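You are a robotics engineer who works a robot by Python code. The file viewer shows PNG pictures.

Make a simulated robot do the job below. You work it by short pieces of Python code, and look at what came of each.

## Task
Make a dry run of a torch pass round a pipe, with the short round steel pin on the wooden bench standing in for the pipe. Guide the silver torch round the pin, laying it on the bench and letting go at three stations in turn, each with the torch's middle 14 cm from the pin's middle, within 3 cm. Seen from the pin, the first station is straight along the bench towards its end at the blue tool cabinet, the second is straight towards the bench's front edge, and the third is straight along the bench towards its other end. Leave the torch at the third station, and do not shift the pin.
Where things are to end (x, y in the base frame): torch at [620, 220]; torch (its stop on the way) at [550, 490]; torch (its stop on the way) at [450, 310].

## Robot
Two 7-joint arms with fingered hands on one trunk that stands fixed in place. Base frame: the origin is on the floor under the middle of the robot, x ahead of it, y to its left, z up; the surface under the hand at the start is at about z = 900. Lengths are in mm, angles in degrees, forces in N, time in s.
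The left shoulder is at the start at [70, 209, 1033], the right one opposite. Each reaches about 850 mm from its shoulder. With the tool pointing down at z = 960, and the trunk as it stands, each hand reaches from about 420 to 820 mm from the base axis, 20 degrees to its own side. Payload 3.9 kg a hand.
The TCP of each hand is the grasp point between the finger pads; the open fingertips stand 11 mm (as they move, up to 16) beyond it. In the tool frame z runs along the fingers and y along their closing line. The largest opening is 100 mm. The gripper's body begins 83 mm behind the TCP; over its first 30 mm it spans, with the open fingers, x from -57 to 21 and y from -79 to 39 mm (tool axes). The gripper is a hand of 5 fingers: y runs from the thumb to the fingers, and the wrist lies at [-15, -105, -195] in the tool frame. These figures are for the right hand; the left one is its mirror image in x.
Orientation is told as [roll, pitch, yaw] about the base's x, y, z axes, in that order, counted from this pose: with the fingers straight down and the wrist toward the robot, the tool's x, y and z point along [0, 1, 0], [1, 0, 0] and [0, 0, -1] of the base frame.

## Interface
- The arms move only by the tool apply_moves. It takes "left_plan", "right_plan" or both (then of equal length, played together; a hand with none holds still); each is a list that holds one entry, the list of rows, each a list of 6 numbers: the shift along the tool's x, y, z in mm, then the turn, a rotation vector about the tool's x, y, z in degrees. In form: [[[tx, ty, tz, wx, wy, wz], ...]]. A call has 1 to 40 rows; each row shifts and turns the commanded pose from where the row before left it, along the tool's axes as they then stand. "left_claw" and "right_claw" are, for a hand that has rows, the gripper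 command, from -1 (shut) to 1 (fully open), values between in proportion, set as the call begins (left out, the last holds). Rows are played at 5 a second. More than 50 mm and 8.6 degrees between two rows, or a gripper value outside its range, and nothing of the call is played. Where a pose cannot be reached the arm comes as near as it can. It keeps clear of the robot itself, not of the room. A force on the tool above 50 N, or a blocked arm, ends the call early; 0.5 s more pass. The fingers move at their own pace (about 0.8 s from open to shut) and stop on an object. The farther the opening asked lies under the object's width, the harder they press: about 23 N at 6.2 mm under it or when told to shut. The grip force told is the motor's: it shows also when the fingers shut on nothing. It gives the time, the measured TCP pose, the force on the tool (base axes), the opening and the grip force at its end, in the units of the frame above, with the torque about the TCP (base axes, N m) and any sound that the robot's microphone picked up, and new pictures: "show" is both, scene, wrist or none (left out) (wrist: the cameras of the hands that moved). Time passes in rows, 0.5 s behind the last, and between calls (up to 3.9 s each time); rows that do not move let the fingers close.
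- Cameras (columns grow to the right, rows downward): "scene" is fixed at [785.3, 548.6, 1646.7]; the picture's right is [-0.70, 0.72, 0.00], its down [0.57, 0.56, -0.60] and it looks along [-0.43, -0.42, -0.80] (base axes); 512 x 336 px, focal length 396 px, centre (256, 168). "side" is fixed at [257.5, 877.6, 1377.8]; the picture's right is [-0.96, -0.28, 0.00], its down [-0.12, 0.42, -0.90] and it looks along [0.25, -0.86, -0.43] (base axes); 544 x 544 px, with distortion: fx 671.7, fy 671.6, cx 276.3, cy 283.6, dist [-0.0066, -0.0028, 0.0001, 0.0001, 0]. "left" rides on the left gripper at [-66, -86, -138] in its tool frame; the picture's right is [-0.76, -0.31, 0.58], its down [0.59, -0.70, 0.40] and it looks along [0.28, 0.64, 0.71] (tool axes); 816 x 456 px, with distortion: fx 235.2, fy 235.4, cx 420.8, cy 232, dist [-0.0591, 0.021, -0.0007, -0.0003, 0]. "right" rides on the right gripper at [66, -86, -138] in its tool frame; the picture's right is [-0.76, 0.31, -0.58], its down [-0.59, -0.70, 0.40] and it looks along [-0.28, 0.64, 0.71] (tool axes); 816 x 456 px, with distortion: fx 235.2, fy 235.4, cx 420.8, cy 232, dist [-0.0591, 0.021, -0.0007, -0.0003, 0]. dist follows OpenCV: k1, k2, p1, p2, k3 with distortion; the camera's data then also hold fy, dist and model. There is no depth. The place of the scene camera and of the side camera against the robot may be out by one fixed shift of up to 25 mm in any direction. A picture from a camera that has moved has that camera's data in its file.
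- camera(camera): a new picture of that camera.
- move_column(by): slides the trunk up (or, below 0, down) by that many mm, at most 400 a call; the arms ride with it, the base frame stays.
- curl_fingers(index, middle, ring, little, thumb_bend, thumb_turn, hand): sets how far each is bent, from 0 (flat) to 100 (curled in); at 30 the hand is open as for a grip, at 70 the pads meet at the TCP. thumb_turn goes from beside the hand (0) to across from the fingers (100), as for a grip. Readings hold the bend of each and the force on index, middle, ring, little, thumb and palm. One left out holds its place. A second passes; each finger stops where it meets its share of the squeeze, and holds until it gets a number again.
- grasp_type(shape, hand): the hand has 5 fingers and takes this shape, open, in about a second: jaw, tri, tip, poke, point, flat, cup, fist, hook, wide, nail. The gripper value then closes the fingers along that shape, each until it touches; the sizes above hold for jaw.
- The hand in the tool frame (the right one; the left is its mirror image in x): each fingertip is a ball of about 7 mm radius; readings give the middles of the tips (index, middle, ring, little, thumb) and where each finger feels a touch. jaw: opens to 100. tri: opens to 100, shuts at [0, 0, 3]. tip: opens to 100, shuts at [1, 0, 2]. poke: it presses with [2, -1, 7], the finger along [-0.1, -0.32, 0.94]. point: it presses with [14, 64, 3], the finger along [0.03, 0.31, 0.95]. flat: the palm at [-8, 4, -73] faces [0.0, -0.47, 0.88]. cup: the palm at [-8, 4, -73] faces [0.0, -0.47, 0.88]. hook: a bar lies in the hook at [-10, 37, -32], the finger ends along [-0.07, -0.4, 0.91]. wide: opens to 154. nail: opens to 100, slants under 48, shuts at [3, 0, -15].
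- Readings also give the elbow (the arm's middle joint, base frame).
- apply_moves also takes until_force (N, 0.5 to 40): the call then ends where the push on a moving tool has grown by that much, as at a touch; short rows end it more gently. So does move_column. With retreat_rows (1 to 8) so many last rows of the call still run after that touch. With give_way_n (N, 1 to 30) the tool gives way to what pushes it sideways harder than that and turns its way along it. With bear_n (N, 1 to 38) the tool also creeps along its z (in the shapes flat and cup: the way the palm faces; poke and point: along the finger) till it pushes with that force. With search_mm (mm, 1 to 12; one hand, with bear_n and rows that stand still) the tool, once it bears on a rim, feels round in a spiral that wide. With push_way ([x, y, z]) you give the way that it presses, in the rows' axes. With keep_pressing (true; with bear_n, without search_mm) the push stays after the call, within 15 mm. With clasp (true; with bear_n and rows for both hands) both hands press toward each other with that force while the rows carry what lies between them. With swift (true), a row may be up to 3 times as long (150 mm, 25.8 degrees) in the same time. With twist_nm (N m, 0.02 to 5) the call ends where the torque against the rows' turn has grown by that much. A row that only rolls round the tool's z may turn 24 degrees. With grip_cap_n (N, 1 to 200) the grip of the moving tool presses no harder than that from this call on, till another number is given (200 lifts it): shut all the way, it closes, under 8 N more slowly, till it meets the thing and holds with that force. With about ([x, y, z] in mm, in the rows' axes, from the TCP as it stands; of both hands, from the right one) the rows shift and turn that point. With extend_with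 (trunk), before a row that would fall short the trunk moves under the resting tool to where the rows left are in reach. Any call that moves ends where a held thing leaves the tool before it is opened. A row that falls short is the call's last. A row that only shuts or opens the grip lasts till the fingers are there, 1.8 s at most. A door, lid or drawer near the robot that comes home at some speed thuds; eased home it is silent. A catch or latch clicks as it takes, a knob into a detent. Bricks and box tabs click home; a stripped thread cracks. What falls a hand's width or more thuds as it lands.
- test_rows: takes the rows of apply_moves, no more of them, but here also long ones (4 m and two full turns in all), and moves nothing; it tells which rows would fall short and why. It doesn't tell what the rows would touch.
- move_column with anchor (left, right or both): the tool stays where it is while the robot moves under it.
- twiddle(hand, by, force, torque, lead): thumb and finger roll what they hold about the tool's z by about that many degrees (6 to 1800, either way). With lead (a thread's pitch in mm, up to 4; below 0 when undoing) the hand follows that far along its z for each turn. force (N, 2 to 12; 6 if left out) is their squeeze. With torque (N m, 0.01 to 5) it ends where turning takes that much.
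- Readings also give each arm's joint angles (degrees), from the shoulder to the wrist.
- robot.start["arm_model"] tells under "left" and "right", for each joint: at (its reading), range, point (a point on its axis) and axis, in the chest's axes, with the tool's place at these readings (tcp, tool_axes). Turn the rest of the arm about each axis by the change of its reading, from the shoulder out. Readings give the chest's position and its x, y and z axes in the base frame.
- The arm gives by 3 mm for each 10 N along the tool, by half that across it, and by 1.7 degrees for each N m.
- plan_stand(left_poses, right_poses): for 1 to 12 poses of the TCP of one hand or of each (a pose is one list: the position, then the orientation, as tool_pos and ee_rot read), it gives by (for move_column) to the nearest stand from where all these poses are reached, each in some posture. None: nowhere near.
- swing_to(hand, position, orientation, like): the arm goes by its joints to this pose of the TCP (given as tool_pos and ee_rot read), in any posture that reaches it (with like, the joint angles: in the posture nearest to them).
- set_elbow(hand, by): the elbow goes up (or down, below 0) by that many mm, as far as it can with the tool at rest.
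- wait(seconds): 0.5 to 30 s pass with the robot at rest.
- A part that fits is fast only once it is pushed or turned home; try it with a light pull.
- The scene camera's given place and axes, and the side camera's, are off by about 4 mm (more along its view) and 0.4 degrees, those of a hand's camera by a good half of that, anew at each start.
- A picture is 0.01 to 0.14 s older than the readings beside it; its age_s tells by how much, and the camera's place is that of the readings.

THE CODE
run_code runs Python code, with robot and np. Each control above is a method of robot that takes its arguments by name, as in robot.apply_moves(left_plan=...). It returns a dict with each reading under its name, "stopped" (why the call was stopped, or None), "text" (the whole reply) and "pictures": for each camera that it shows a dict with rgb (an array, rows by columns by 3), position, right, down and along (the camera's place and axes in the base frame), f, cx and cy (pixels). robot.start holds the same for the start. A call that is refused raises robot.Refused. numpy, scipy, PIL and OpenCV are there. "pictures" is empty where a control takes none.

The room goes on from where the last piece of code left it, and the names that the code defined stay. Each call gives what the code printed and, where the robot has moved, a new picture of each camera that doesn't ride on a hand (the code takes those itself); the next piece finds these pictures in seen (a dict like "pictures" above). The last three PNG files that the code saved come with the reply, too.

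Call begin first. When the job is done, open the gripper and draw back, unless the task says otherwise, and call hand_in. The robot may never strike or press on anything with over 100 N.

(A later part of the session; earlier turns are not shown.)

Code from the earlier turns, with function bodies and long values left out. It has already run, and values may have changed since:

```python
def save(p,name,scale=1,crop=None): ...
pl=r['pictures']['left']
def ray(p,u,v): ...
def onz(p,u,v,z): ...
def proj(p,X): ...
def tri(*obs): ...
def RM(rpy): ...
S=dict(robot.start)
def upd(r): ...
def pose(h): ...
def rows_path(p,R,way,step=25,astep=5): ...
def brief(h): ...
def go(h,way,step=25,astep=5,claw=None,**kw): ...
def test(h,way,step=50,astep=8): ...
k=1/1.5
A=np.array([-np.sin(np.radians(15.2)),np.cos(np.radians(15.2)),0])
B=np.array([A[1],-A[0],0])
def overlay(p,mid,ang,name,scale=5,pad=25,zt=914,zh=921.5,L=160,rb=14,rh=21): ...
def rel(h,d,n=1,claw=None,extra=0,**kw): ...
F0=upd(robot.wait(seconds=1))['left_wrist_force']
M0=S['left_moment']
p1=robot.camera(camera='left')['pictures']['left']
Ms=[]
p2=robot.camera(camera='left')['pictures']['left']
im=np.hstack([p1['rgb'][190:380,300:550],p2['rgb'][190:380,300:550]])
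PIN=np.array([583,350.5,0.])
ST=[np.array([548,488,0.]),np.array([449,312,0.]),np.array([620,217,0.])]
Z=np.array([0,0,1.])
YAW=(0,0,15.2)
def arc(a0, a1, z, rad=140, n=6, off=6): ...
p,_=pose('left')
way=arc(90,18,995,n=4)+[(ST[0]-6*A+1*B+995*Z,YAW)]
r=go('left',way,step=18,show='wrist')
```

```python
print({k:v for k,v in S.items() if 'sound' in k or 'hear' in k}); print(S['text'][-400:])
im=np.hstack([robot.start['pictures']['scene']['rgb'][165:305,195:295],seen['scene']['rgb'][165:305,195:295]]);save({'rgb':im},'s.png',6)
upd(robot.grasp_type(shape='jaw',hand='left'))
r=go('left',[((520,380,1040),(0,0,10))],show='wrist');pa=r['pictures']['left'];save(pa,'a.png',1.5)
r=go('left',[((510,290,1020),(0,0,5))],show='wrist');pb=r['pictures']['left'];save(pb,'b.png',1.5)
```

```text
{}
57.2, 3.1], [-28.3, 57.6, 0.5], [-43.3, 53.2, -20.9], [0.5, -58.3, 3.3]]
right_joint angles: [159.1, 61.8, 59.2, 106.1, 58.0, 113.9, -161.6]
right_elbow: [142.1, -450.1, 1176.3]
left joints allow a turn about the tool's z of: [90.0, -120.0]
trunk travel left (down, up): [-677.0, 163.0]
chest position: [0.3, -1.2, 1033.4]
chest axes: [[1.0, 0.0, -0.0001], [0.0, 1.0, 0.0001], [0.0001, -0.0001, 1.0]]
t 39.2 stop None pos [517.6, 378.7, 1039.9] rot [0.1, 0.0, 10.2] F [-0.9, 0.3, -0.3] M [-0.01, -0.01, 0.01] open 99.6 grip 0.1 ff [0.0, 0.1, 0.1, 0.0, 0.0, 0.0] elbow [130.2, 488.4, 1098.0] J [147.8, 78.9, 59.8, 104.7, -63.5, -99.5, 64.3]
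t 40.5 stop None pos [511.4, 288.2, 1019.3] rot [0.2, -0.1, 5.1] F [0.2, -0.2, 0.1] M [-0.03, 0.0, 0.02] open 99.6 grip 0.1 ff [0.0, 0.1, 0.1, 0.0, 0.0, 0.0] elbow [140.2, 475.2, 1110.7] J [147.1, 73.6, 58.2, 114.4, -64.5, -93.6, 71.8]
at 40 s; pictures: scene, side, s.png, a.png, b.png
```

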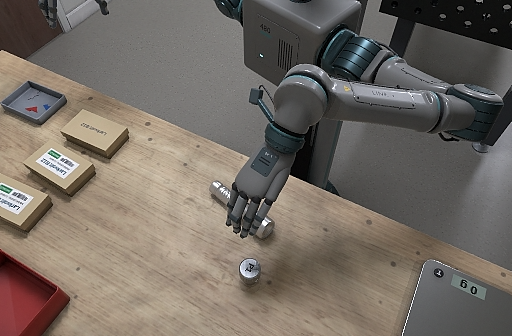

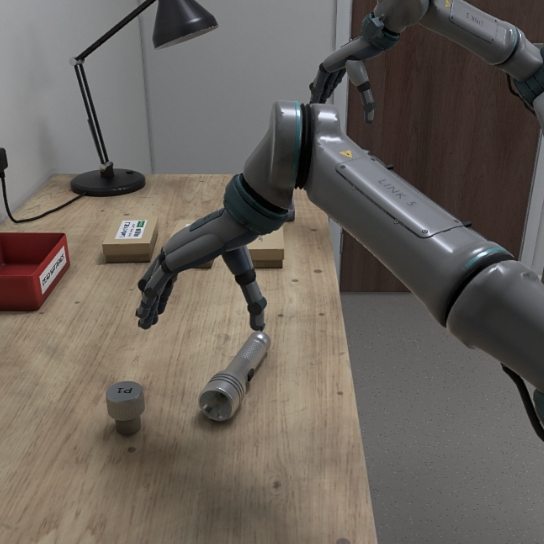

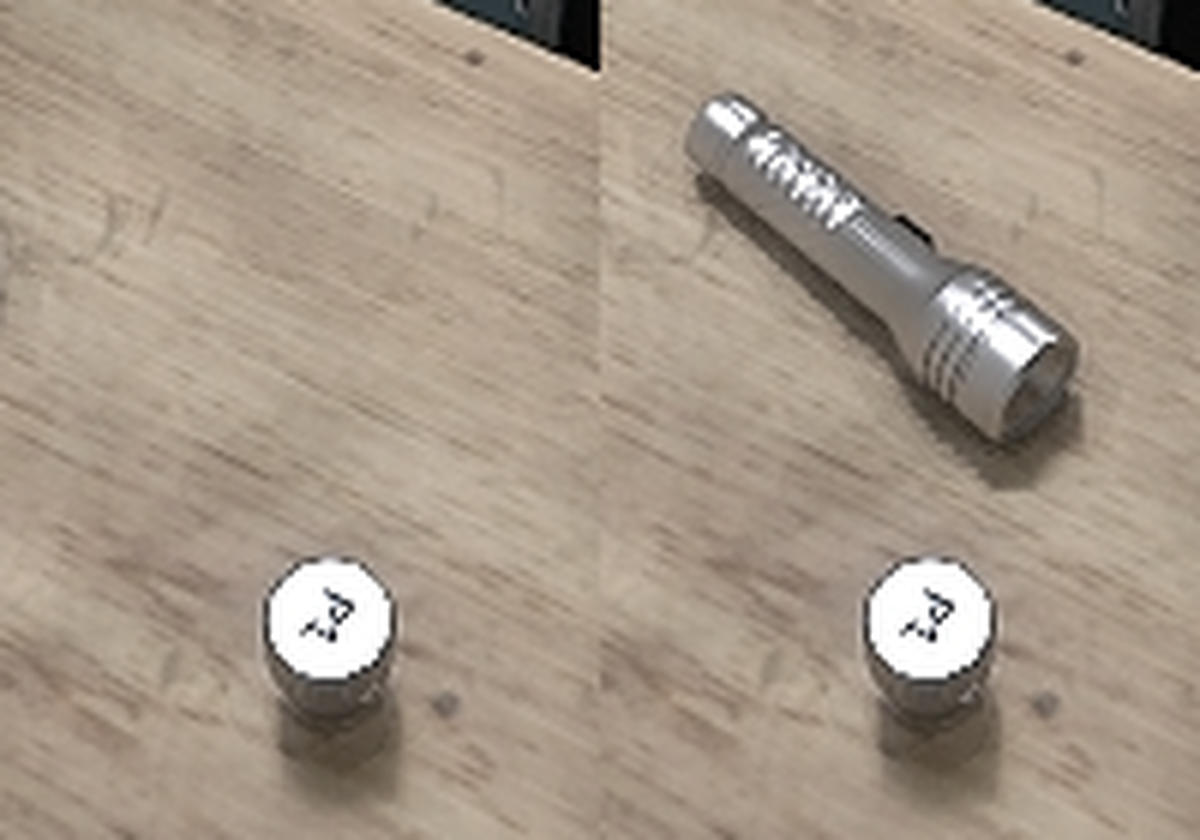

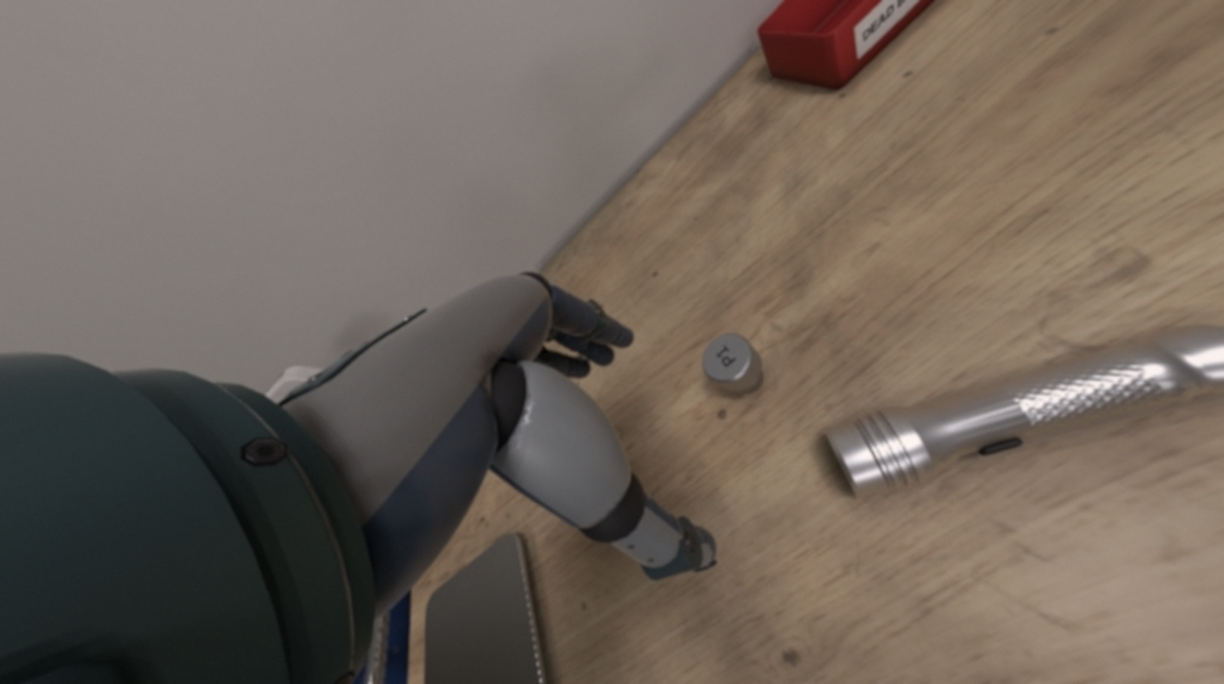

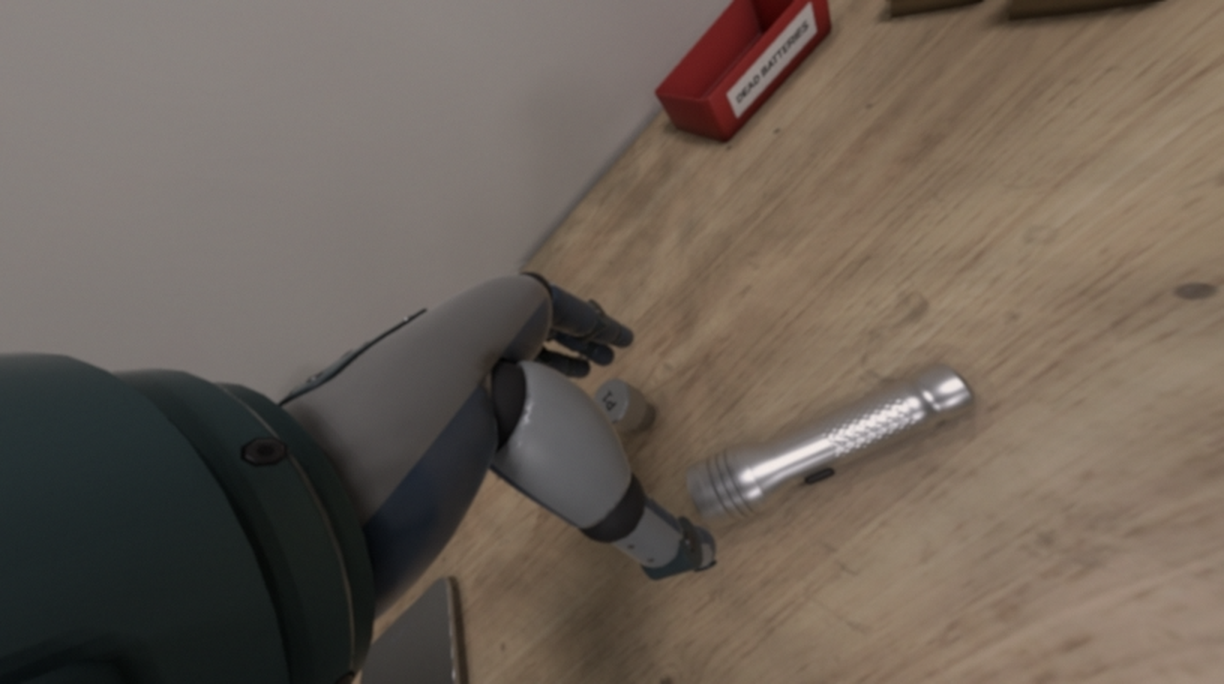

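```python
LOG=[]
_go,_rel=go,rel
def chk(r):
    LOG.append(r['text'])
    for l in r['text'].split('\n'):
        if 'sound' in l or 'heard' in l or 'microph' in l: print('SOUND',l)
    if r['stopped'] and 'as much as was asked' not in r['stopped']: raise RuntimeError(r['stopped'])
    return r
def go(*a,**k): return chk(_go(*a,**k))
def rel(*a,**k): return chk(_rel(*a,**k))
print('button',tri((pa,1000*k,446*k),(pb,819*k,475*k)))
print('pin',tri((pa,727*k,358*k),(pb,610*k,402*k),(pl,848*k,319*k)))
print('head',onz(pa,842*k,464*k,921),'tail',onz(pb,957*k,382*k,914))
h=onz(pa,842*k,464*k,921);t=onz(pb,955*k,384*k,914);m=(h+t)/2;ang=np.degrees(np.arctan2(-(h-t)[0],(h-t)[1]));print(m,ang,np.linalg.norm(h-t))
overlay(pa,m,ang,'a.png',4);overlay(pb,m,ang,'b.png');save(seen['side'],'d.png',6,(170,310,300,440))
```

```text
button (array([474.5, 236.9, 917.8]), [0.2, 0.2])
pin (array([577.5, 348. , 948.6]), [1.7, 0.4, 1.7])
head [489.87392134 311.6240745  921.        ] tail [489.63033326 148.18391738 914.        ]
[489.50265677 230.60589476 917.5       ] -0.2625552011443281 162.18918935033255
at 40 s; pictures: a.png, b.png, d.png
```

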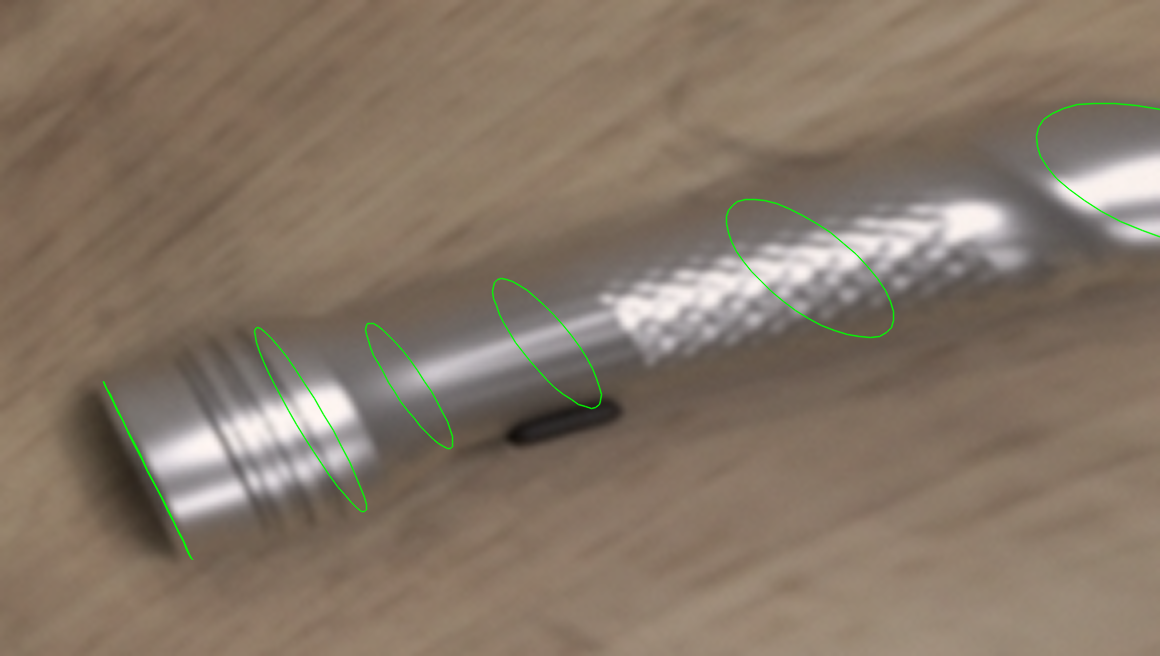

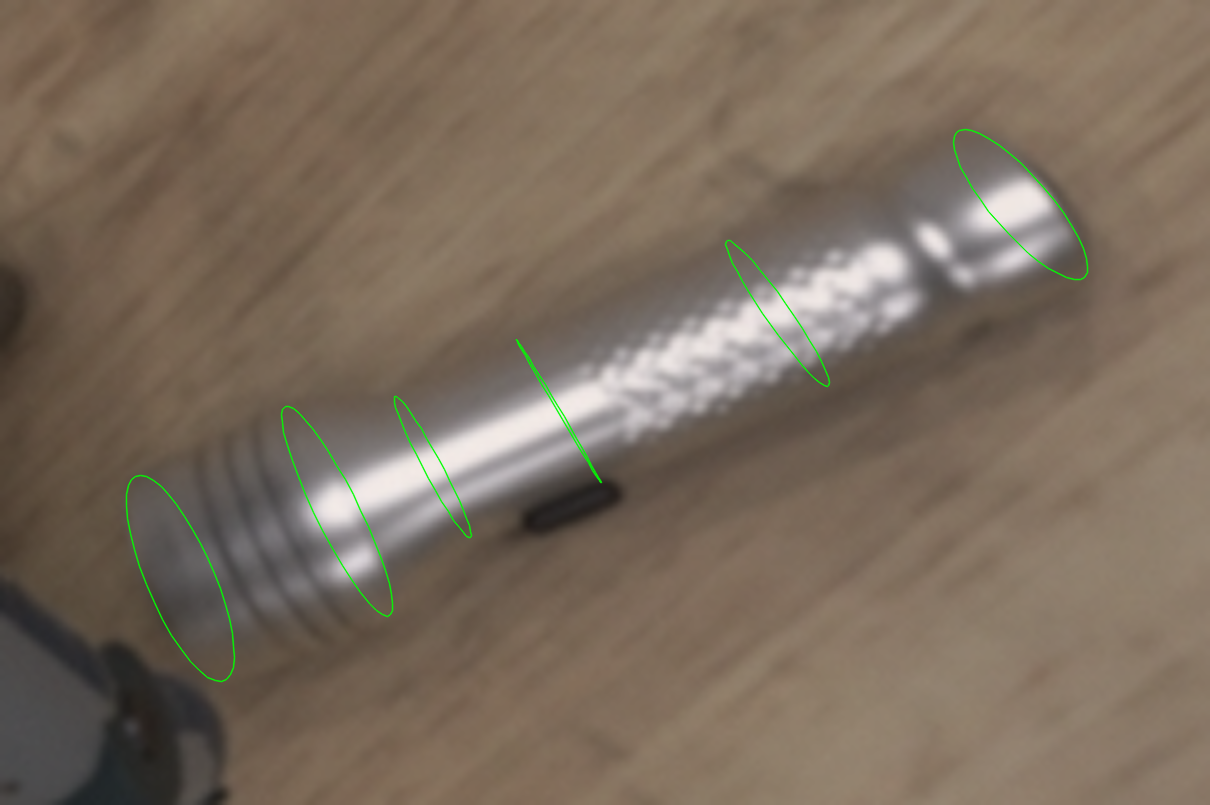

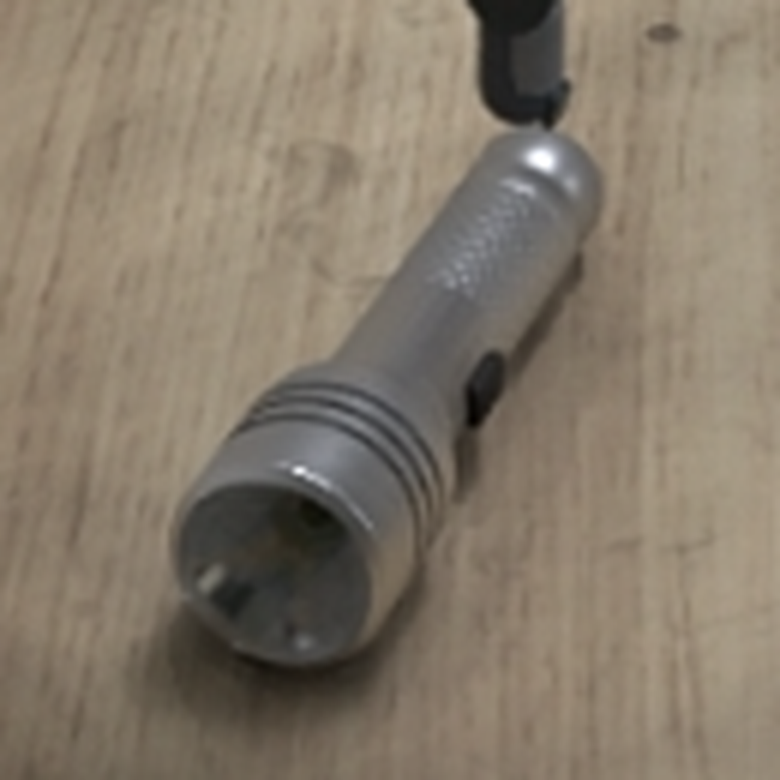

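```python
def tcp_for(axis_pt,rpy,dz=3.5): return np.array(axis_pt,float)-dz*RM(rpy)[:,2]
AX=np.array([491.5,230.6-22,917.6])
test('left',[(tcp_for(AX+60*Z,(0,-20,0)),(0,-20,0)),(tcp_for(AX,(0,-20,0)),(0,-20,0)),(tcp_for(AX,(0,20,0)),(0,20,0))],step=25,astep=5)
upd(robot.grasp_type(shape='tri',hand='left'))
go('left',[(tcp_for(AX+70*Z,(0,-20,0)),(0,-20,0))],step=18,astep=4,claw=-0.1)
r=go('left',[(tcp_for(AX+25*Z,(0,-20,0)),(0,-20,0))],step=6,until_force=3,show='wrist');save(r['pictures']['left'],'a.png',1.5)
print(S['left_fingertips'])
def side(name='d.png',c=None,w=110,sc=4):
    p=robot.camera(camera='side')['pictures']['side']
    u,v=proj(p,pose('left')[0] if c is None else c)[0];save(p,name,sc,(int(u-w),int(v-w),int(u+w),int(v+w)));return p
side();
```

```text
16 every row is in reach
left fingertips at the last pose, as now bent (base frame): [[544.0, 204.0, 904.0], [544.0, 222.0, 899.0], [546.0, 238.0, 902.0], [549.0, 254.0, 924.0], [437.0, 211.0, 940.0]]
t 43.1 stop None pos [490.2, 211.9, 992.1] rot [0.1, -19.9, 0.0] F [0.5, 0.2, 0.0] M [-0.01, 0.02, -0.02] open 43.6 grip 0.1 ff [0.0, 0.0, 0.1, 0.0, 0.0, 0.0] elbow [119.8, 489.7, 1079.7] J [145.7, 81.5, 56.1, 139.5, -95.1, -80.9, 86.5]
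t 45.4 stop None pos [490.7, 210.7, 945.9] rot [0.1, -19.9, 0.0] F [-0.4, -0.1, -0.7] M [0.0, -0.01, -0.02] open 43.7 grip 0.1 ff [0.0, 0.0, 0.1, 0.1, 0.0, 0.0] elbow [120.1, 489.5, 1066.9] J [141.2, 83.3, 51.5, 142.3, -106.2, -77.1, 89.5]
[[-8.6, 29.8, 4.3], [9.1, 28.5, 3.3], [24.2, -16.8, -41.1], [34.0, -15.1, -48.9], [0.2, -29.9, 3.3]]
at 45 s; pictures: scene, side, a.png, d.png
```

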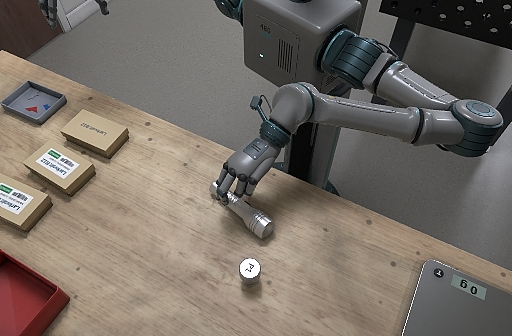

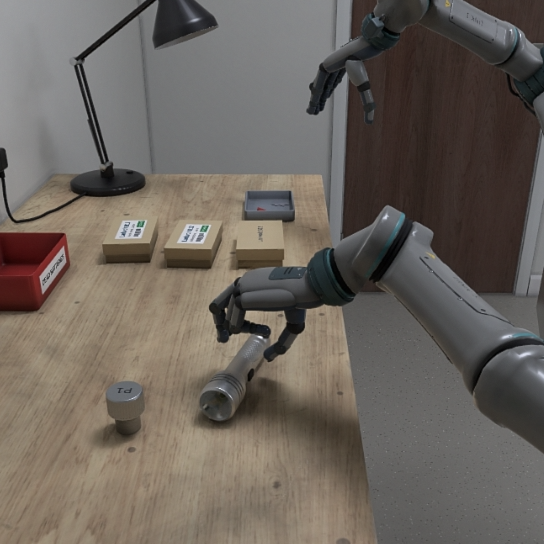

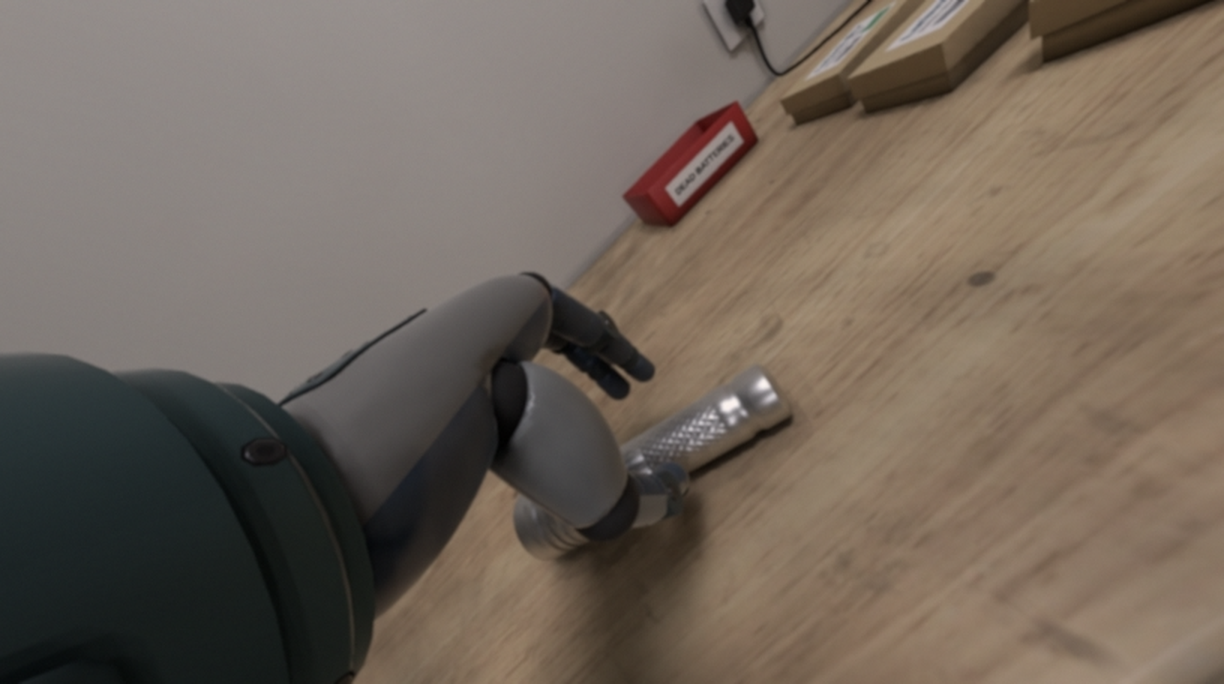

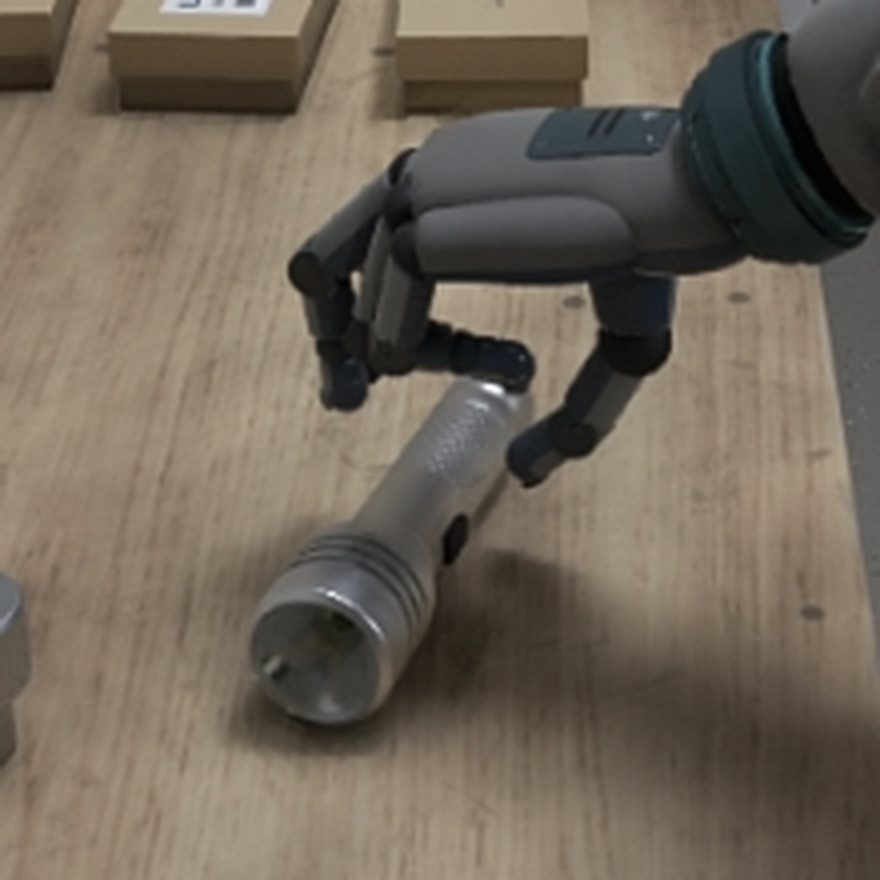

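```python
go('left',[(tcp_for(AX+1*Z,(0,-17,0)),(0,-17,0))],step=4,until_force=2.5)
def claw(mm): return -1+2*mm/100
rel('left',(0,0,0),3,claw=claw(33),grip_cap_n=8)
r=rel('left',(0,0,0),5,claw=claw(20),grip_cap_n=8,show='wrist');save(r['pictures']['left'],'a.png',1.5)
print(S['left_fingertips'],S.get('left_touch'));side();
```

```text
t 47.2 stop None pos [490.3, 207.1, 922.3] rot [0.0, -17.2, 0.0] F [-0.8, -0.5, 0.5] M [0.03, 0.05, -0.05] open 43.7 grip 0.0 ff [0.0, 0.0, 0.0, 0.0, 0.0, 0.0] elbow [127.5, 493.7, 1071.1] J [139.1, 81.7, 49.6, 141.7, -107.7, -75.9, 90.8]
t 48.4 stop None pos [490.3, 207.1, 922.4] rot [0.0, -17.2, 0.0] F [0.5, 0.6, -0.5] M [-0.03, 0.0, -0.04] open 34.9 grip 0.0 ff [0.0, 0.0, 0.1, 0.0, 0.1, 0.0] elbow [127.5, 493.7, 1071.1] J [139.1, 81.7, 49.6, 141.7, -107.7, -75.9, 90.7]
t 50.1 stop None pos [490.4, 207.1, 922.3] rot [0.0, -17.2, -0.1] F [0.9, -0.3, 0.8] M [-0.01, -0.05, -0.01] open 26.6 grip 8.1 ff [2.2, 4.3, 0.0, 0.0, 6.1, 0.0] elbow [127.5, 493.7, 1071.1] J [139.1, 81.7, 49.6, 141.7, -107.8, -75.8, 90.7]
[[-9.0, 18.3, 2.5], [7.9, 20.5, 3.7], [22.9, -20.3, -51.9], [31.9, -18.1, -60.9], [0.9, -20.6, 2.9]] [[-8.1, 13.4, 2.9], [8.9, 14.2, 3.6], None, None, [-0.7, -14.1, 1.8]]
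at 50 s; pictures: scene, side, a.png, d.png
```

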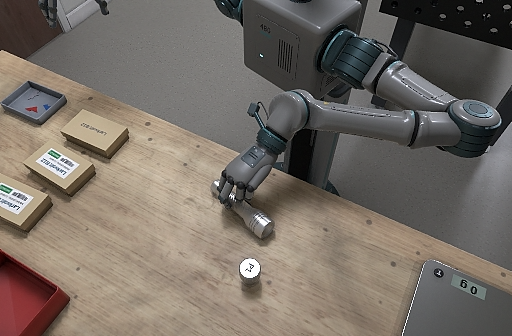

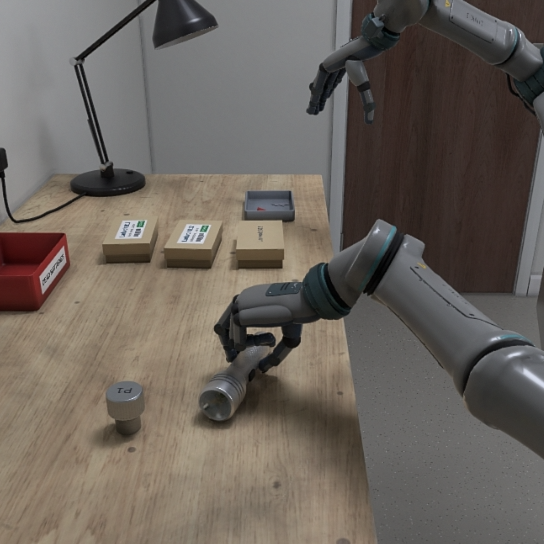

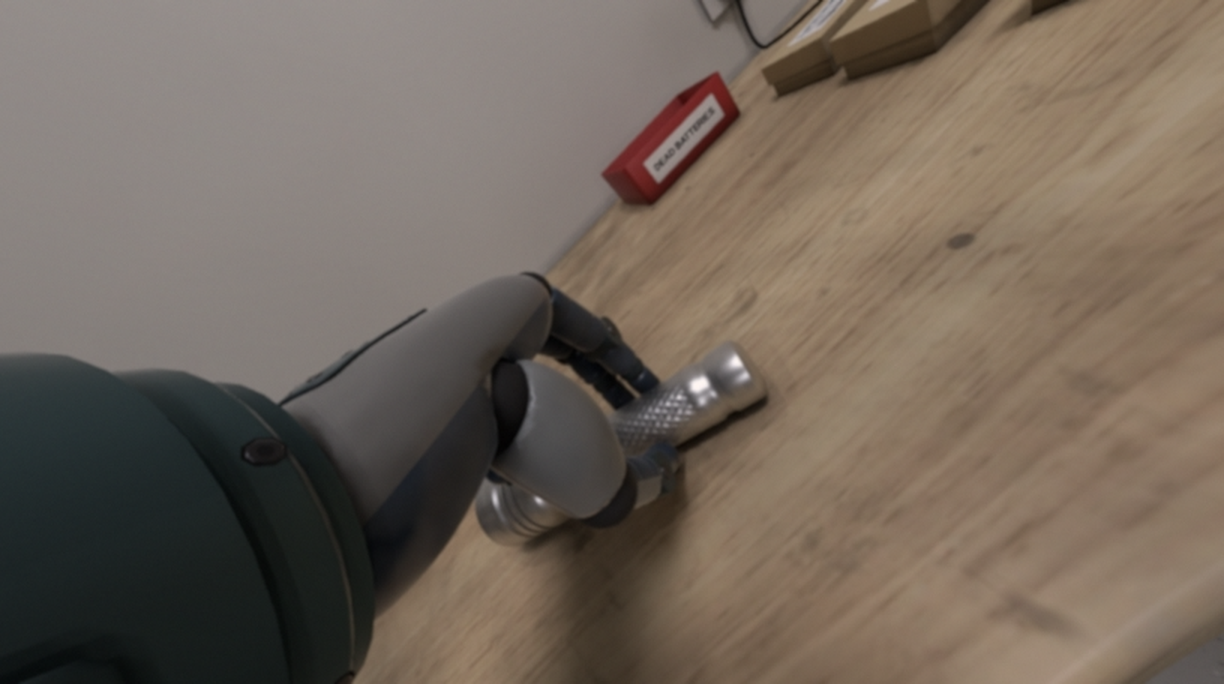

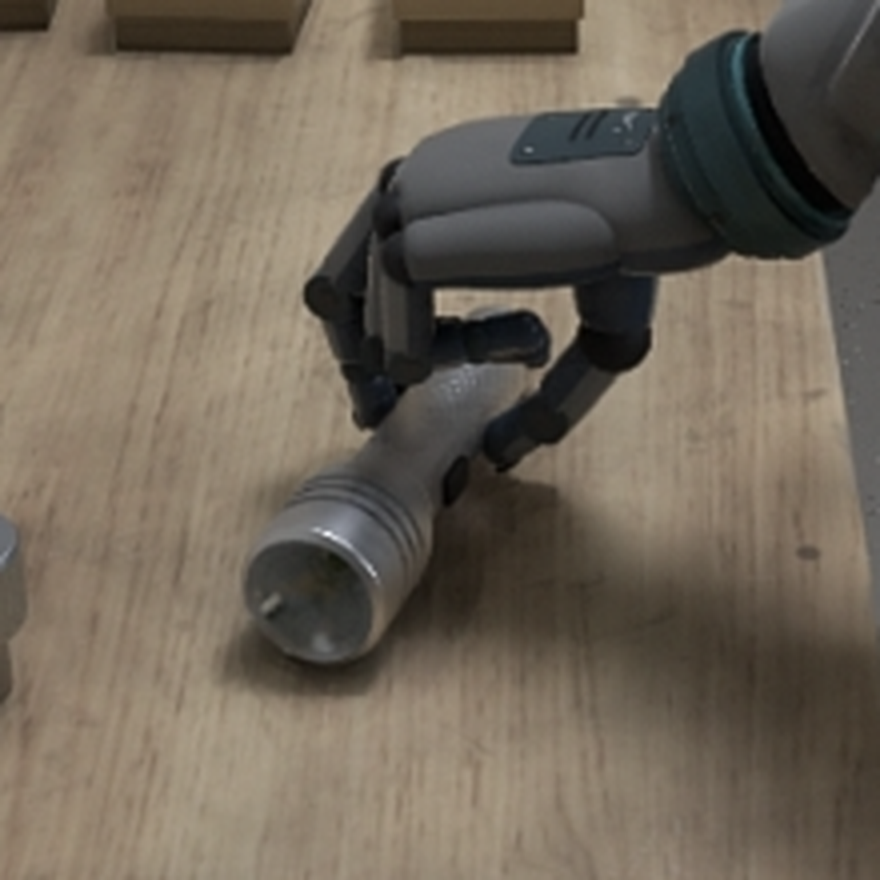

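```python
p,R=pose('left');ax=p+3.5*R[:,2];print(ax)
ax2=ax+np.array([10,0,0.5])
go('left',[(tcp_for(ax2,(0,20,0)),(0,20,0))],step=2,astep=2.5)
print(S['left_fingertips'],S.get('left_touch'));side('c.png')
rel('left',(0,0,0),4,claw=claw(38))
r=rel('left',(0,0,0),2,show='wrist');save(r['pictures']['left'],'a.png',1.5);side();
```

```text
[491.4349766  207.09819362 918.95652573]
t 53.6 stop None pos [501.5, 205.1, 924.2] rot [-0.2, 20.3, 0.0] F [-0.2, 0.0, 0.4] M [0.02, 0.01, 0.0] open 26.8 grip 7.6 ff [2.4, 4.2, 0.1, 0.0, 6.2, 0.0] elbow [207.9, 437.0, 1148.6] J [134.4, 56.8, 55.3, 108.6, -52.7, -89.4, 72.3]
[[-9.0, 18.3, 2.5], [7.9, 20.5, 3.7], [23.3, -19.4, -55.0], [32.1, -16.7, -61.7], [0.7, -19.6, 2.4]] [[-8.0, 14.3, 2.7], [8.7, 14.3, 4.0], None, None, [-1.0, -13.7, 1.5]]
t 55.3 stop None pos [501.5, 205.0, 924.2] rot [-0.2, 20.3, 0.0] F [0.8, 0.3, 0.1] M [0.04, -0.01, -0.04] open 39.0 grip 0.1 ff [0.1, 0.0, 0.1, 0.0, 0.0, 0.1] elbow [207.9, 437.0, 1148.6] J [134.4, 56.8, 55.3, 108.7, -52.8, -89.4, 72.3]
t 55.8 stop None pos [501.5, 205.0, 924.2] rot [-0.2, 20.3, 0.0] F [-0.5, -0.6, -0.3] M [-0.04, 0.02, -0.02] open 39.4 grip 0.1 ff [0.0, 0.0, 0.1, 0.1, 0.0, 0.1] elbow [207.9, 437.0, 1148.6] J [134.4, 56.8, 55.3, 108.7, -52.8, -89.4, 72.3]
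at 56 s; pictures: scene, side, c.png, a.png, d.png
```

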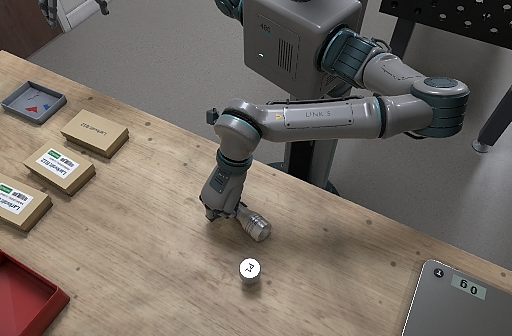

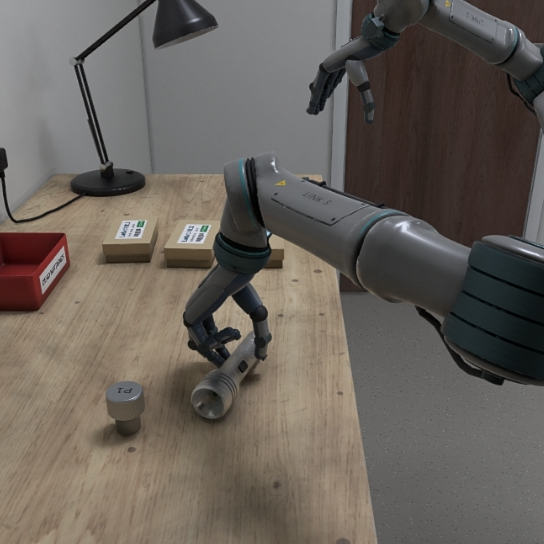

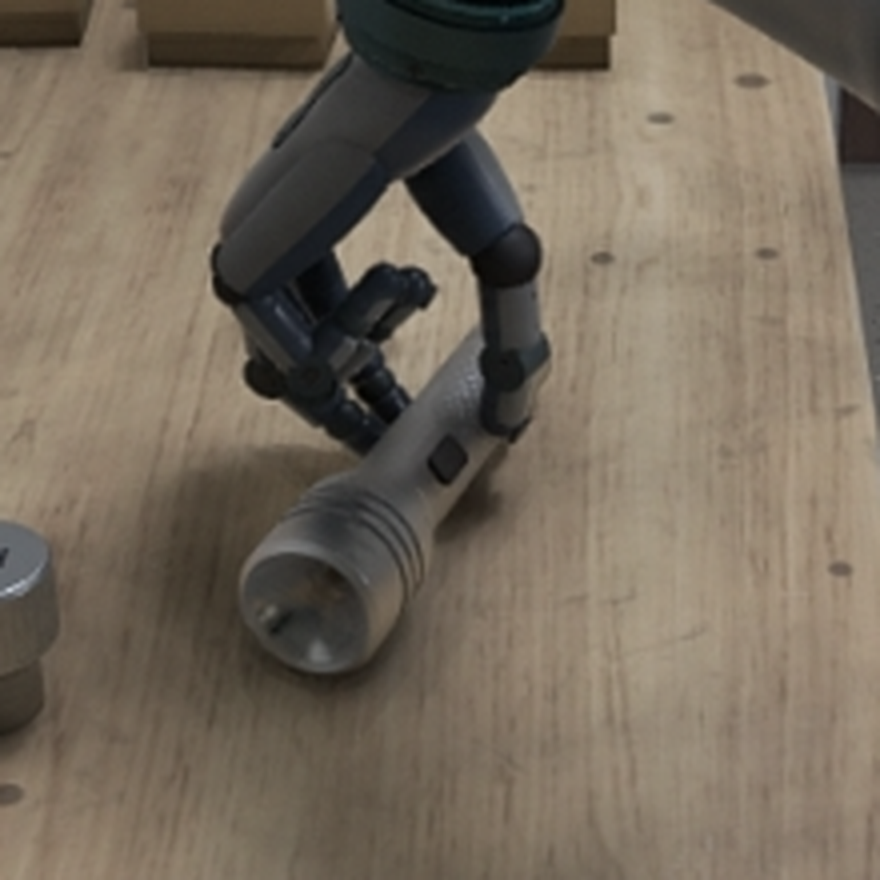

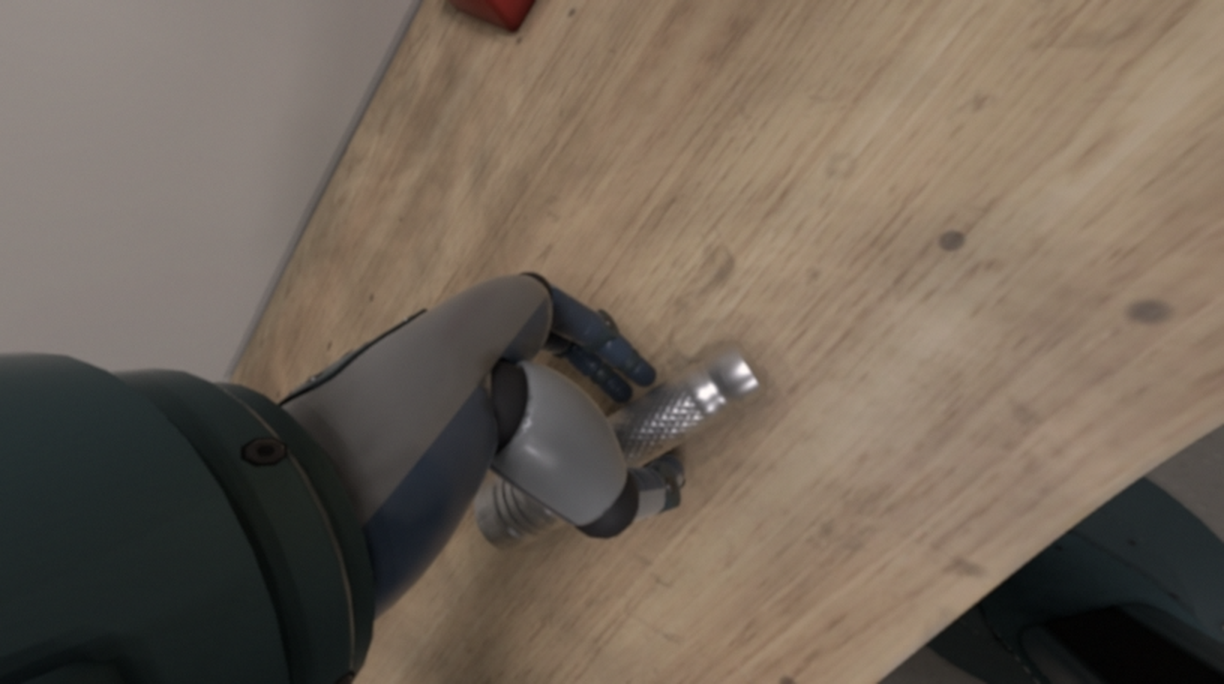

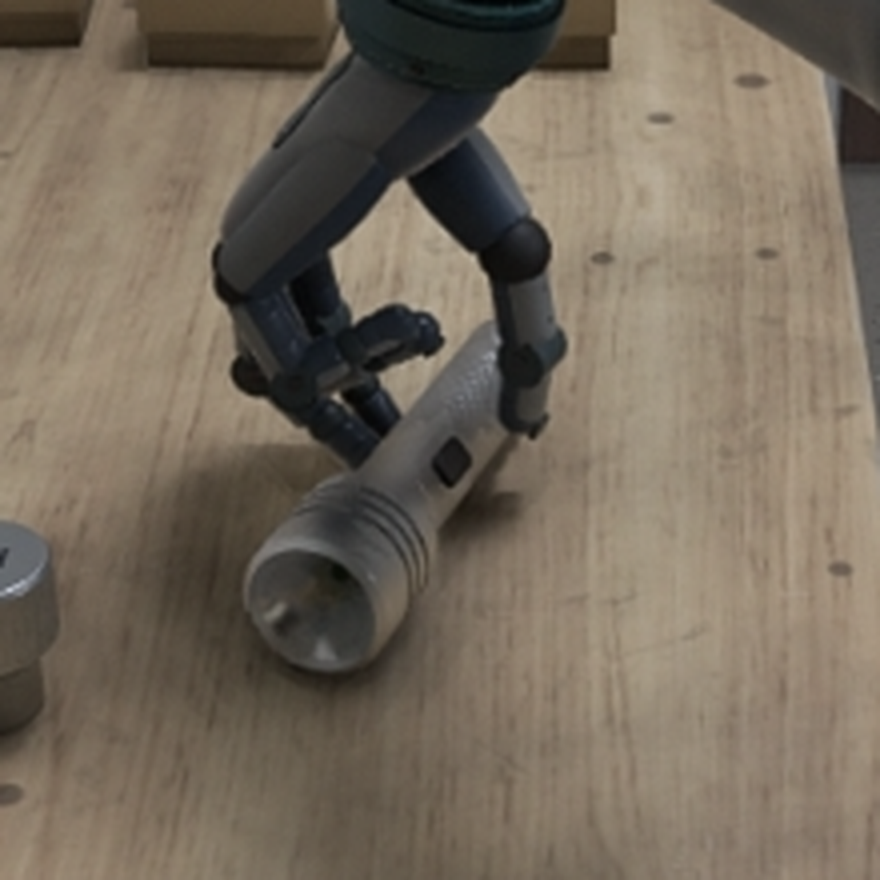

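```python
ax=np.array([499.8,206,919.0])
go('left',[(tcp_for(ax+Z,(0,0,0)),(0,0,0))],step=2,astep=3,claw=claw(44))
go('left',[(tcp_for(ax,(0,-17,0)),(0,-17,0))],step=2,astep=3)
side('c.png')
rel('left',(0,0,0),3,claw=claw(33),grip_cap_n=8)
rel('left',(0,0,0),5,claw=claw(20),grip_cap_n=8)
print(S['left_fingertips'],S.get('left_touch'))
assert 24<S['left_opening']<30
p,R=pose('left');ax=p+3.5*R[:,2];print(ax)
ax2=np.array([ax[0]+8,ax[1],918.3])
go('left',[(tcp_for(ax2,(0,20,0)),(0,20,0))],step=2,astep=2.5)
r=rel('left',(0,0,0),4,claw=claw(40),show='wrist');save(r['pictures']['left'],'a.png',1.5);side();
```

```text
t 57.7 stop None pos [500.5, 206.8, 922.8] rot [0.2, -0.1, 0.0] F [0.1, 0.7, -0.7] M [-0.02, -0.04, -0.02] open 44.3 grip 0.0 ff [0.0, 0.0, 0.0, 0.0, 0.0, 0.0] elbow [164.9, 470.0, 1118.7] J [138.4, 69.3, 53.1, 127.0, -80.9, -79.0, 81.5]
t 59.4 stop None pos [498.7, 206.8, 921.1] rot [-0.3, -17.0, 0.0] F [0.1, 0.5, 0.1] M [0.02, -0.01, -0.01] open 44.3 grip 0.1 ff [0.0, 0.0, 0.0, 0.0, 0.0, 0.0] elbow [132.3, 491.3, 1073.3] J [136.3, 80.4, 51.8, 139.7, -107.9, -74.6, 90.3]
t 60.9 stop None pos [498.8, 206.8, 921.2] rot [-0.3, -17.0, 0.0] F [0.5, -0.9, -0.3] M [-0.05, 0.01, 0.02] open 29.7 grip 0.0 ff [0.1, 0.0, 0.0, 0.0, 0.1, 0.1] elbow [134.1, 491.9, 1072.3] J [136.4, 80.3, 51.8, 139.7, -107.8, -74.6, 90.3]
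t 62.7 stop None pos [498.9, 206.7, 921.0] rot [-0.3, -17.0, 0.0] F [-0.3, 0.1, -0.6] M [-0.02, -0.03, -0.05] open 24.7 grip 7.9 ff [4.2, 3.2, 0.0, 0.1, 7.4, 0.0] elbow [134.1, 491.9, 1072.3] J [136.3, 80.3, 51.8, 139.7, -107.8, -74.5, 90.3]
[[-8.6, 17.3, 4.9], [8.7, 19.0, 3.4], [22.6, -20.8, -53.0], [32.1, -18.1, -61.5], [-0.1, -20.2, 2.6]] [[-7.1, 12.9, 3.8], [9.8, 14.8, 2.9], None, None, [0.5, -16.0, 3.1]]
[499.92328694 206.68167413 917.65297923]
t 66.1 stop None pos [508.9, 205.7, 920.9] rot [0.1, 20.1, 0.2] F [0.7, -0.2, 0.2] M [0.0, -0.01, 0.03] open 24.0 grip 7.9 ff [4.5, 3.1, 0.0, 0.0, 7.3, 0.0] elbow [213.4, 434.6, 1150.9] J [134.2, 55.6, 54.9, 107.3, -52.8, -88.7, 71.7]
t 67.8 stop None pos [508.7, 206.0, 921.2] rot [0.2, 20.0, 0.2] F [-0.6, 0.3, -0.2] M [0.01, 0.03, -0.02] open 38.6 grip 0.0 ff [0.0, 0.0, 0.0, 0.0, 0.0, 0.1] elbow [213.4, 434.6, 1150.9] J [134.2, 55.7, 54.9, 107.3, -52.9, -88.7, 71.7]
at 68 s; pictures: scene, side, c.png, a.png, d.png
```

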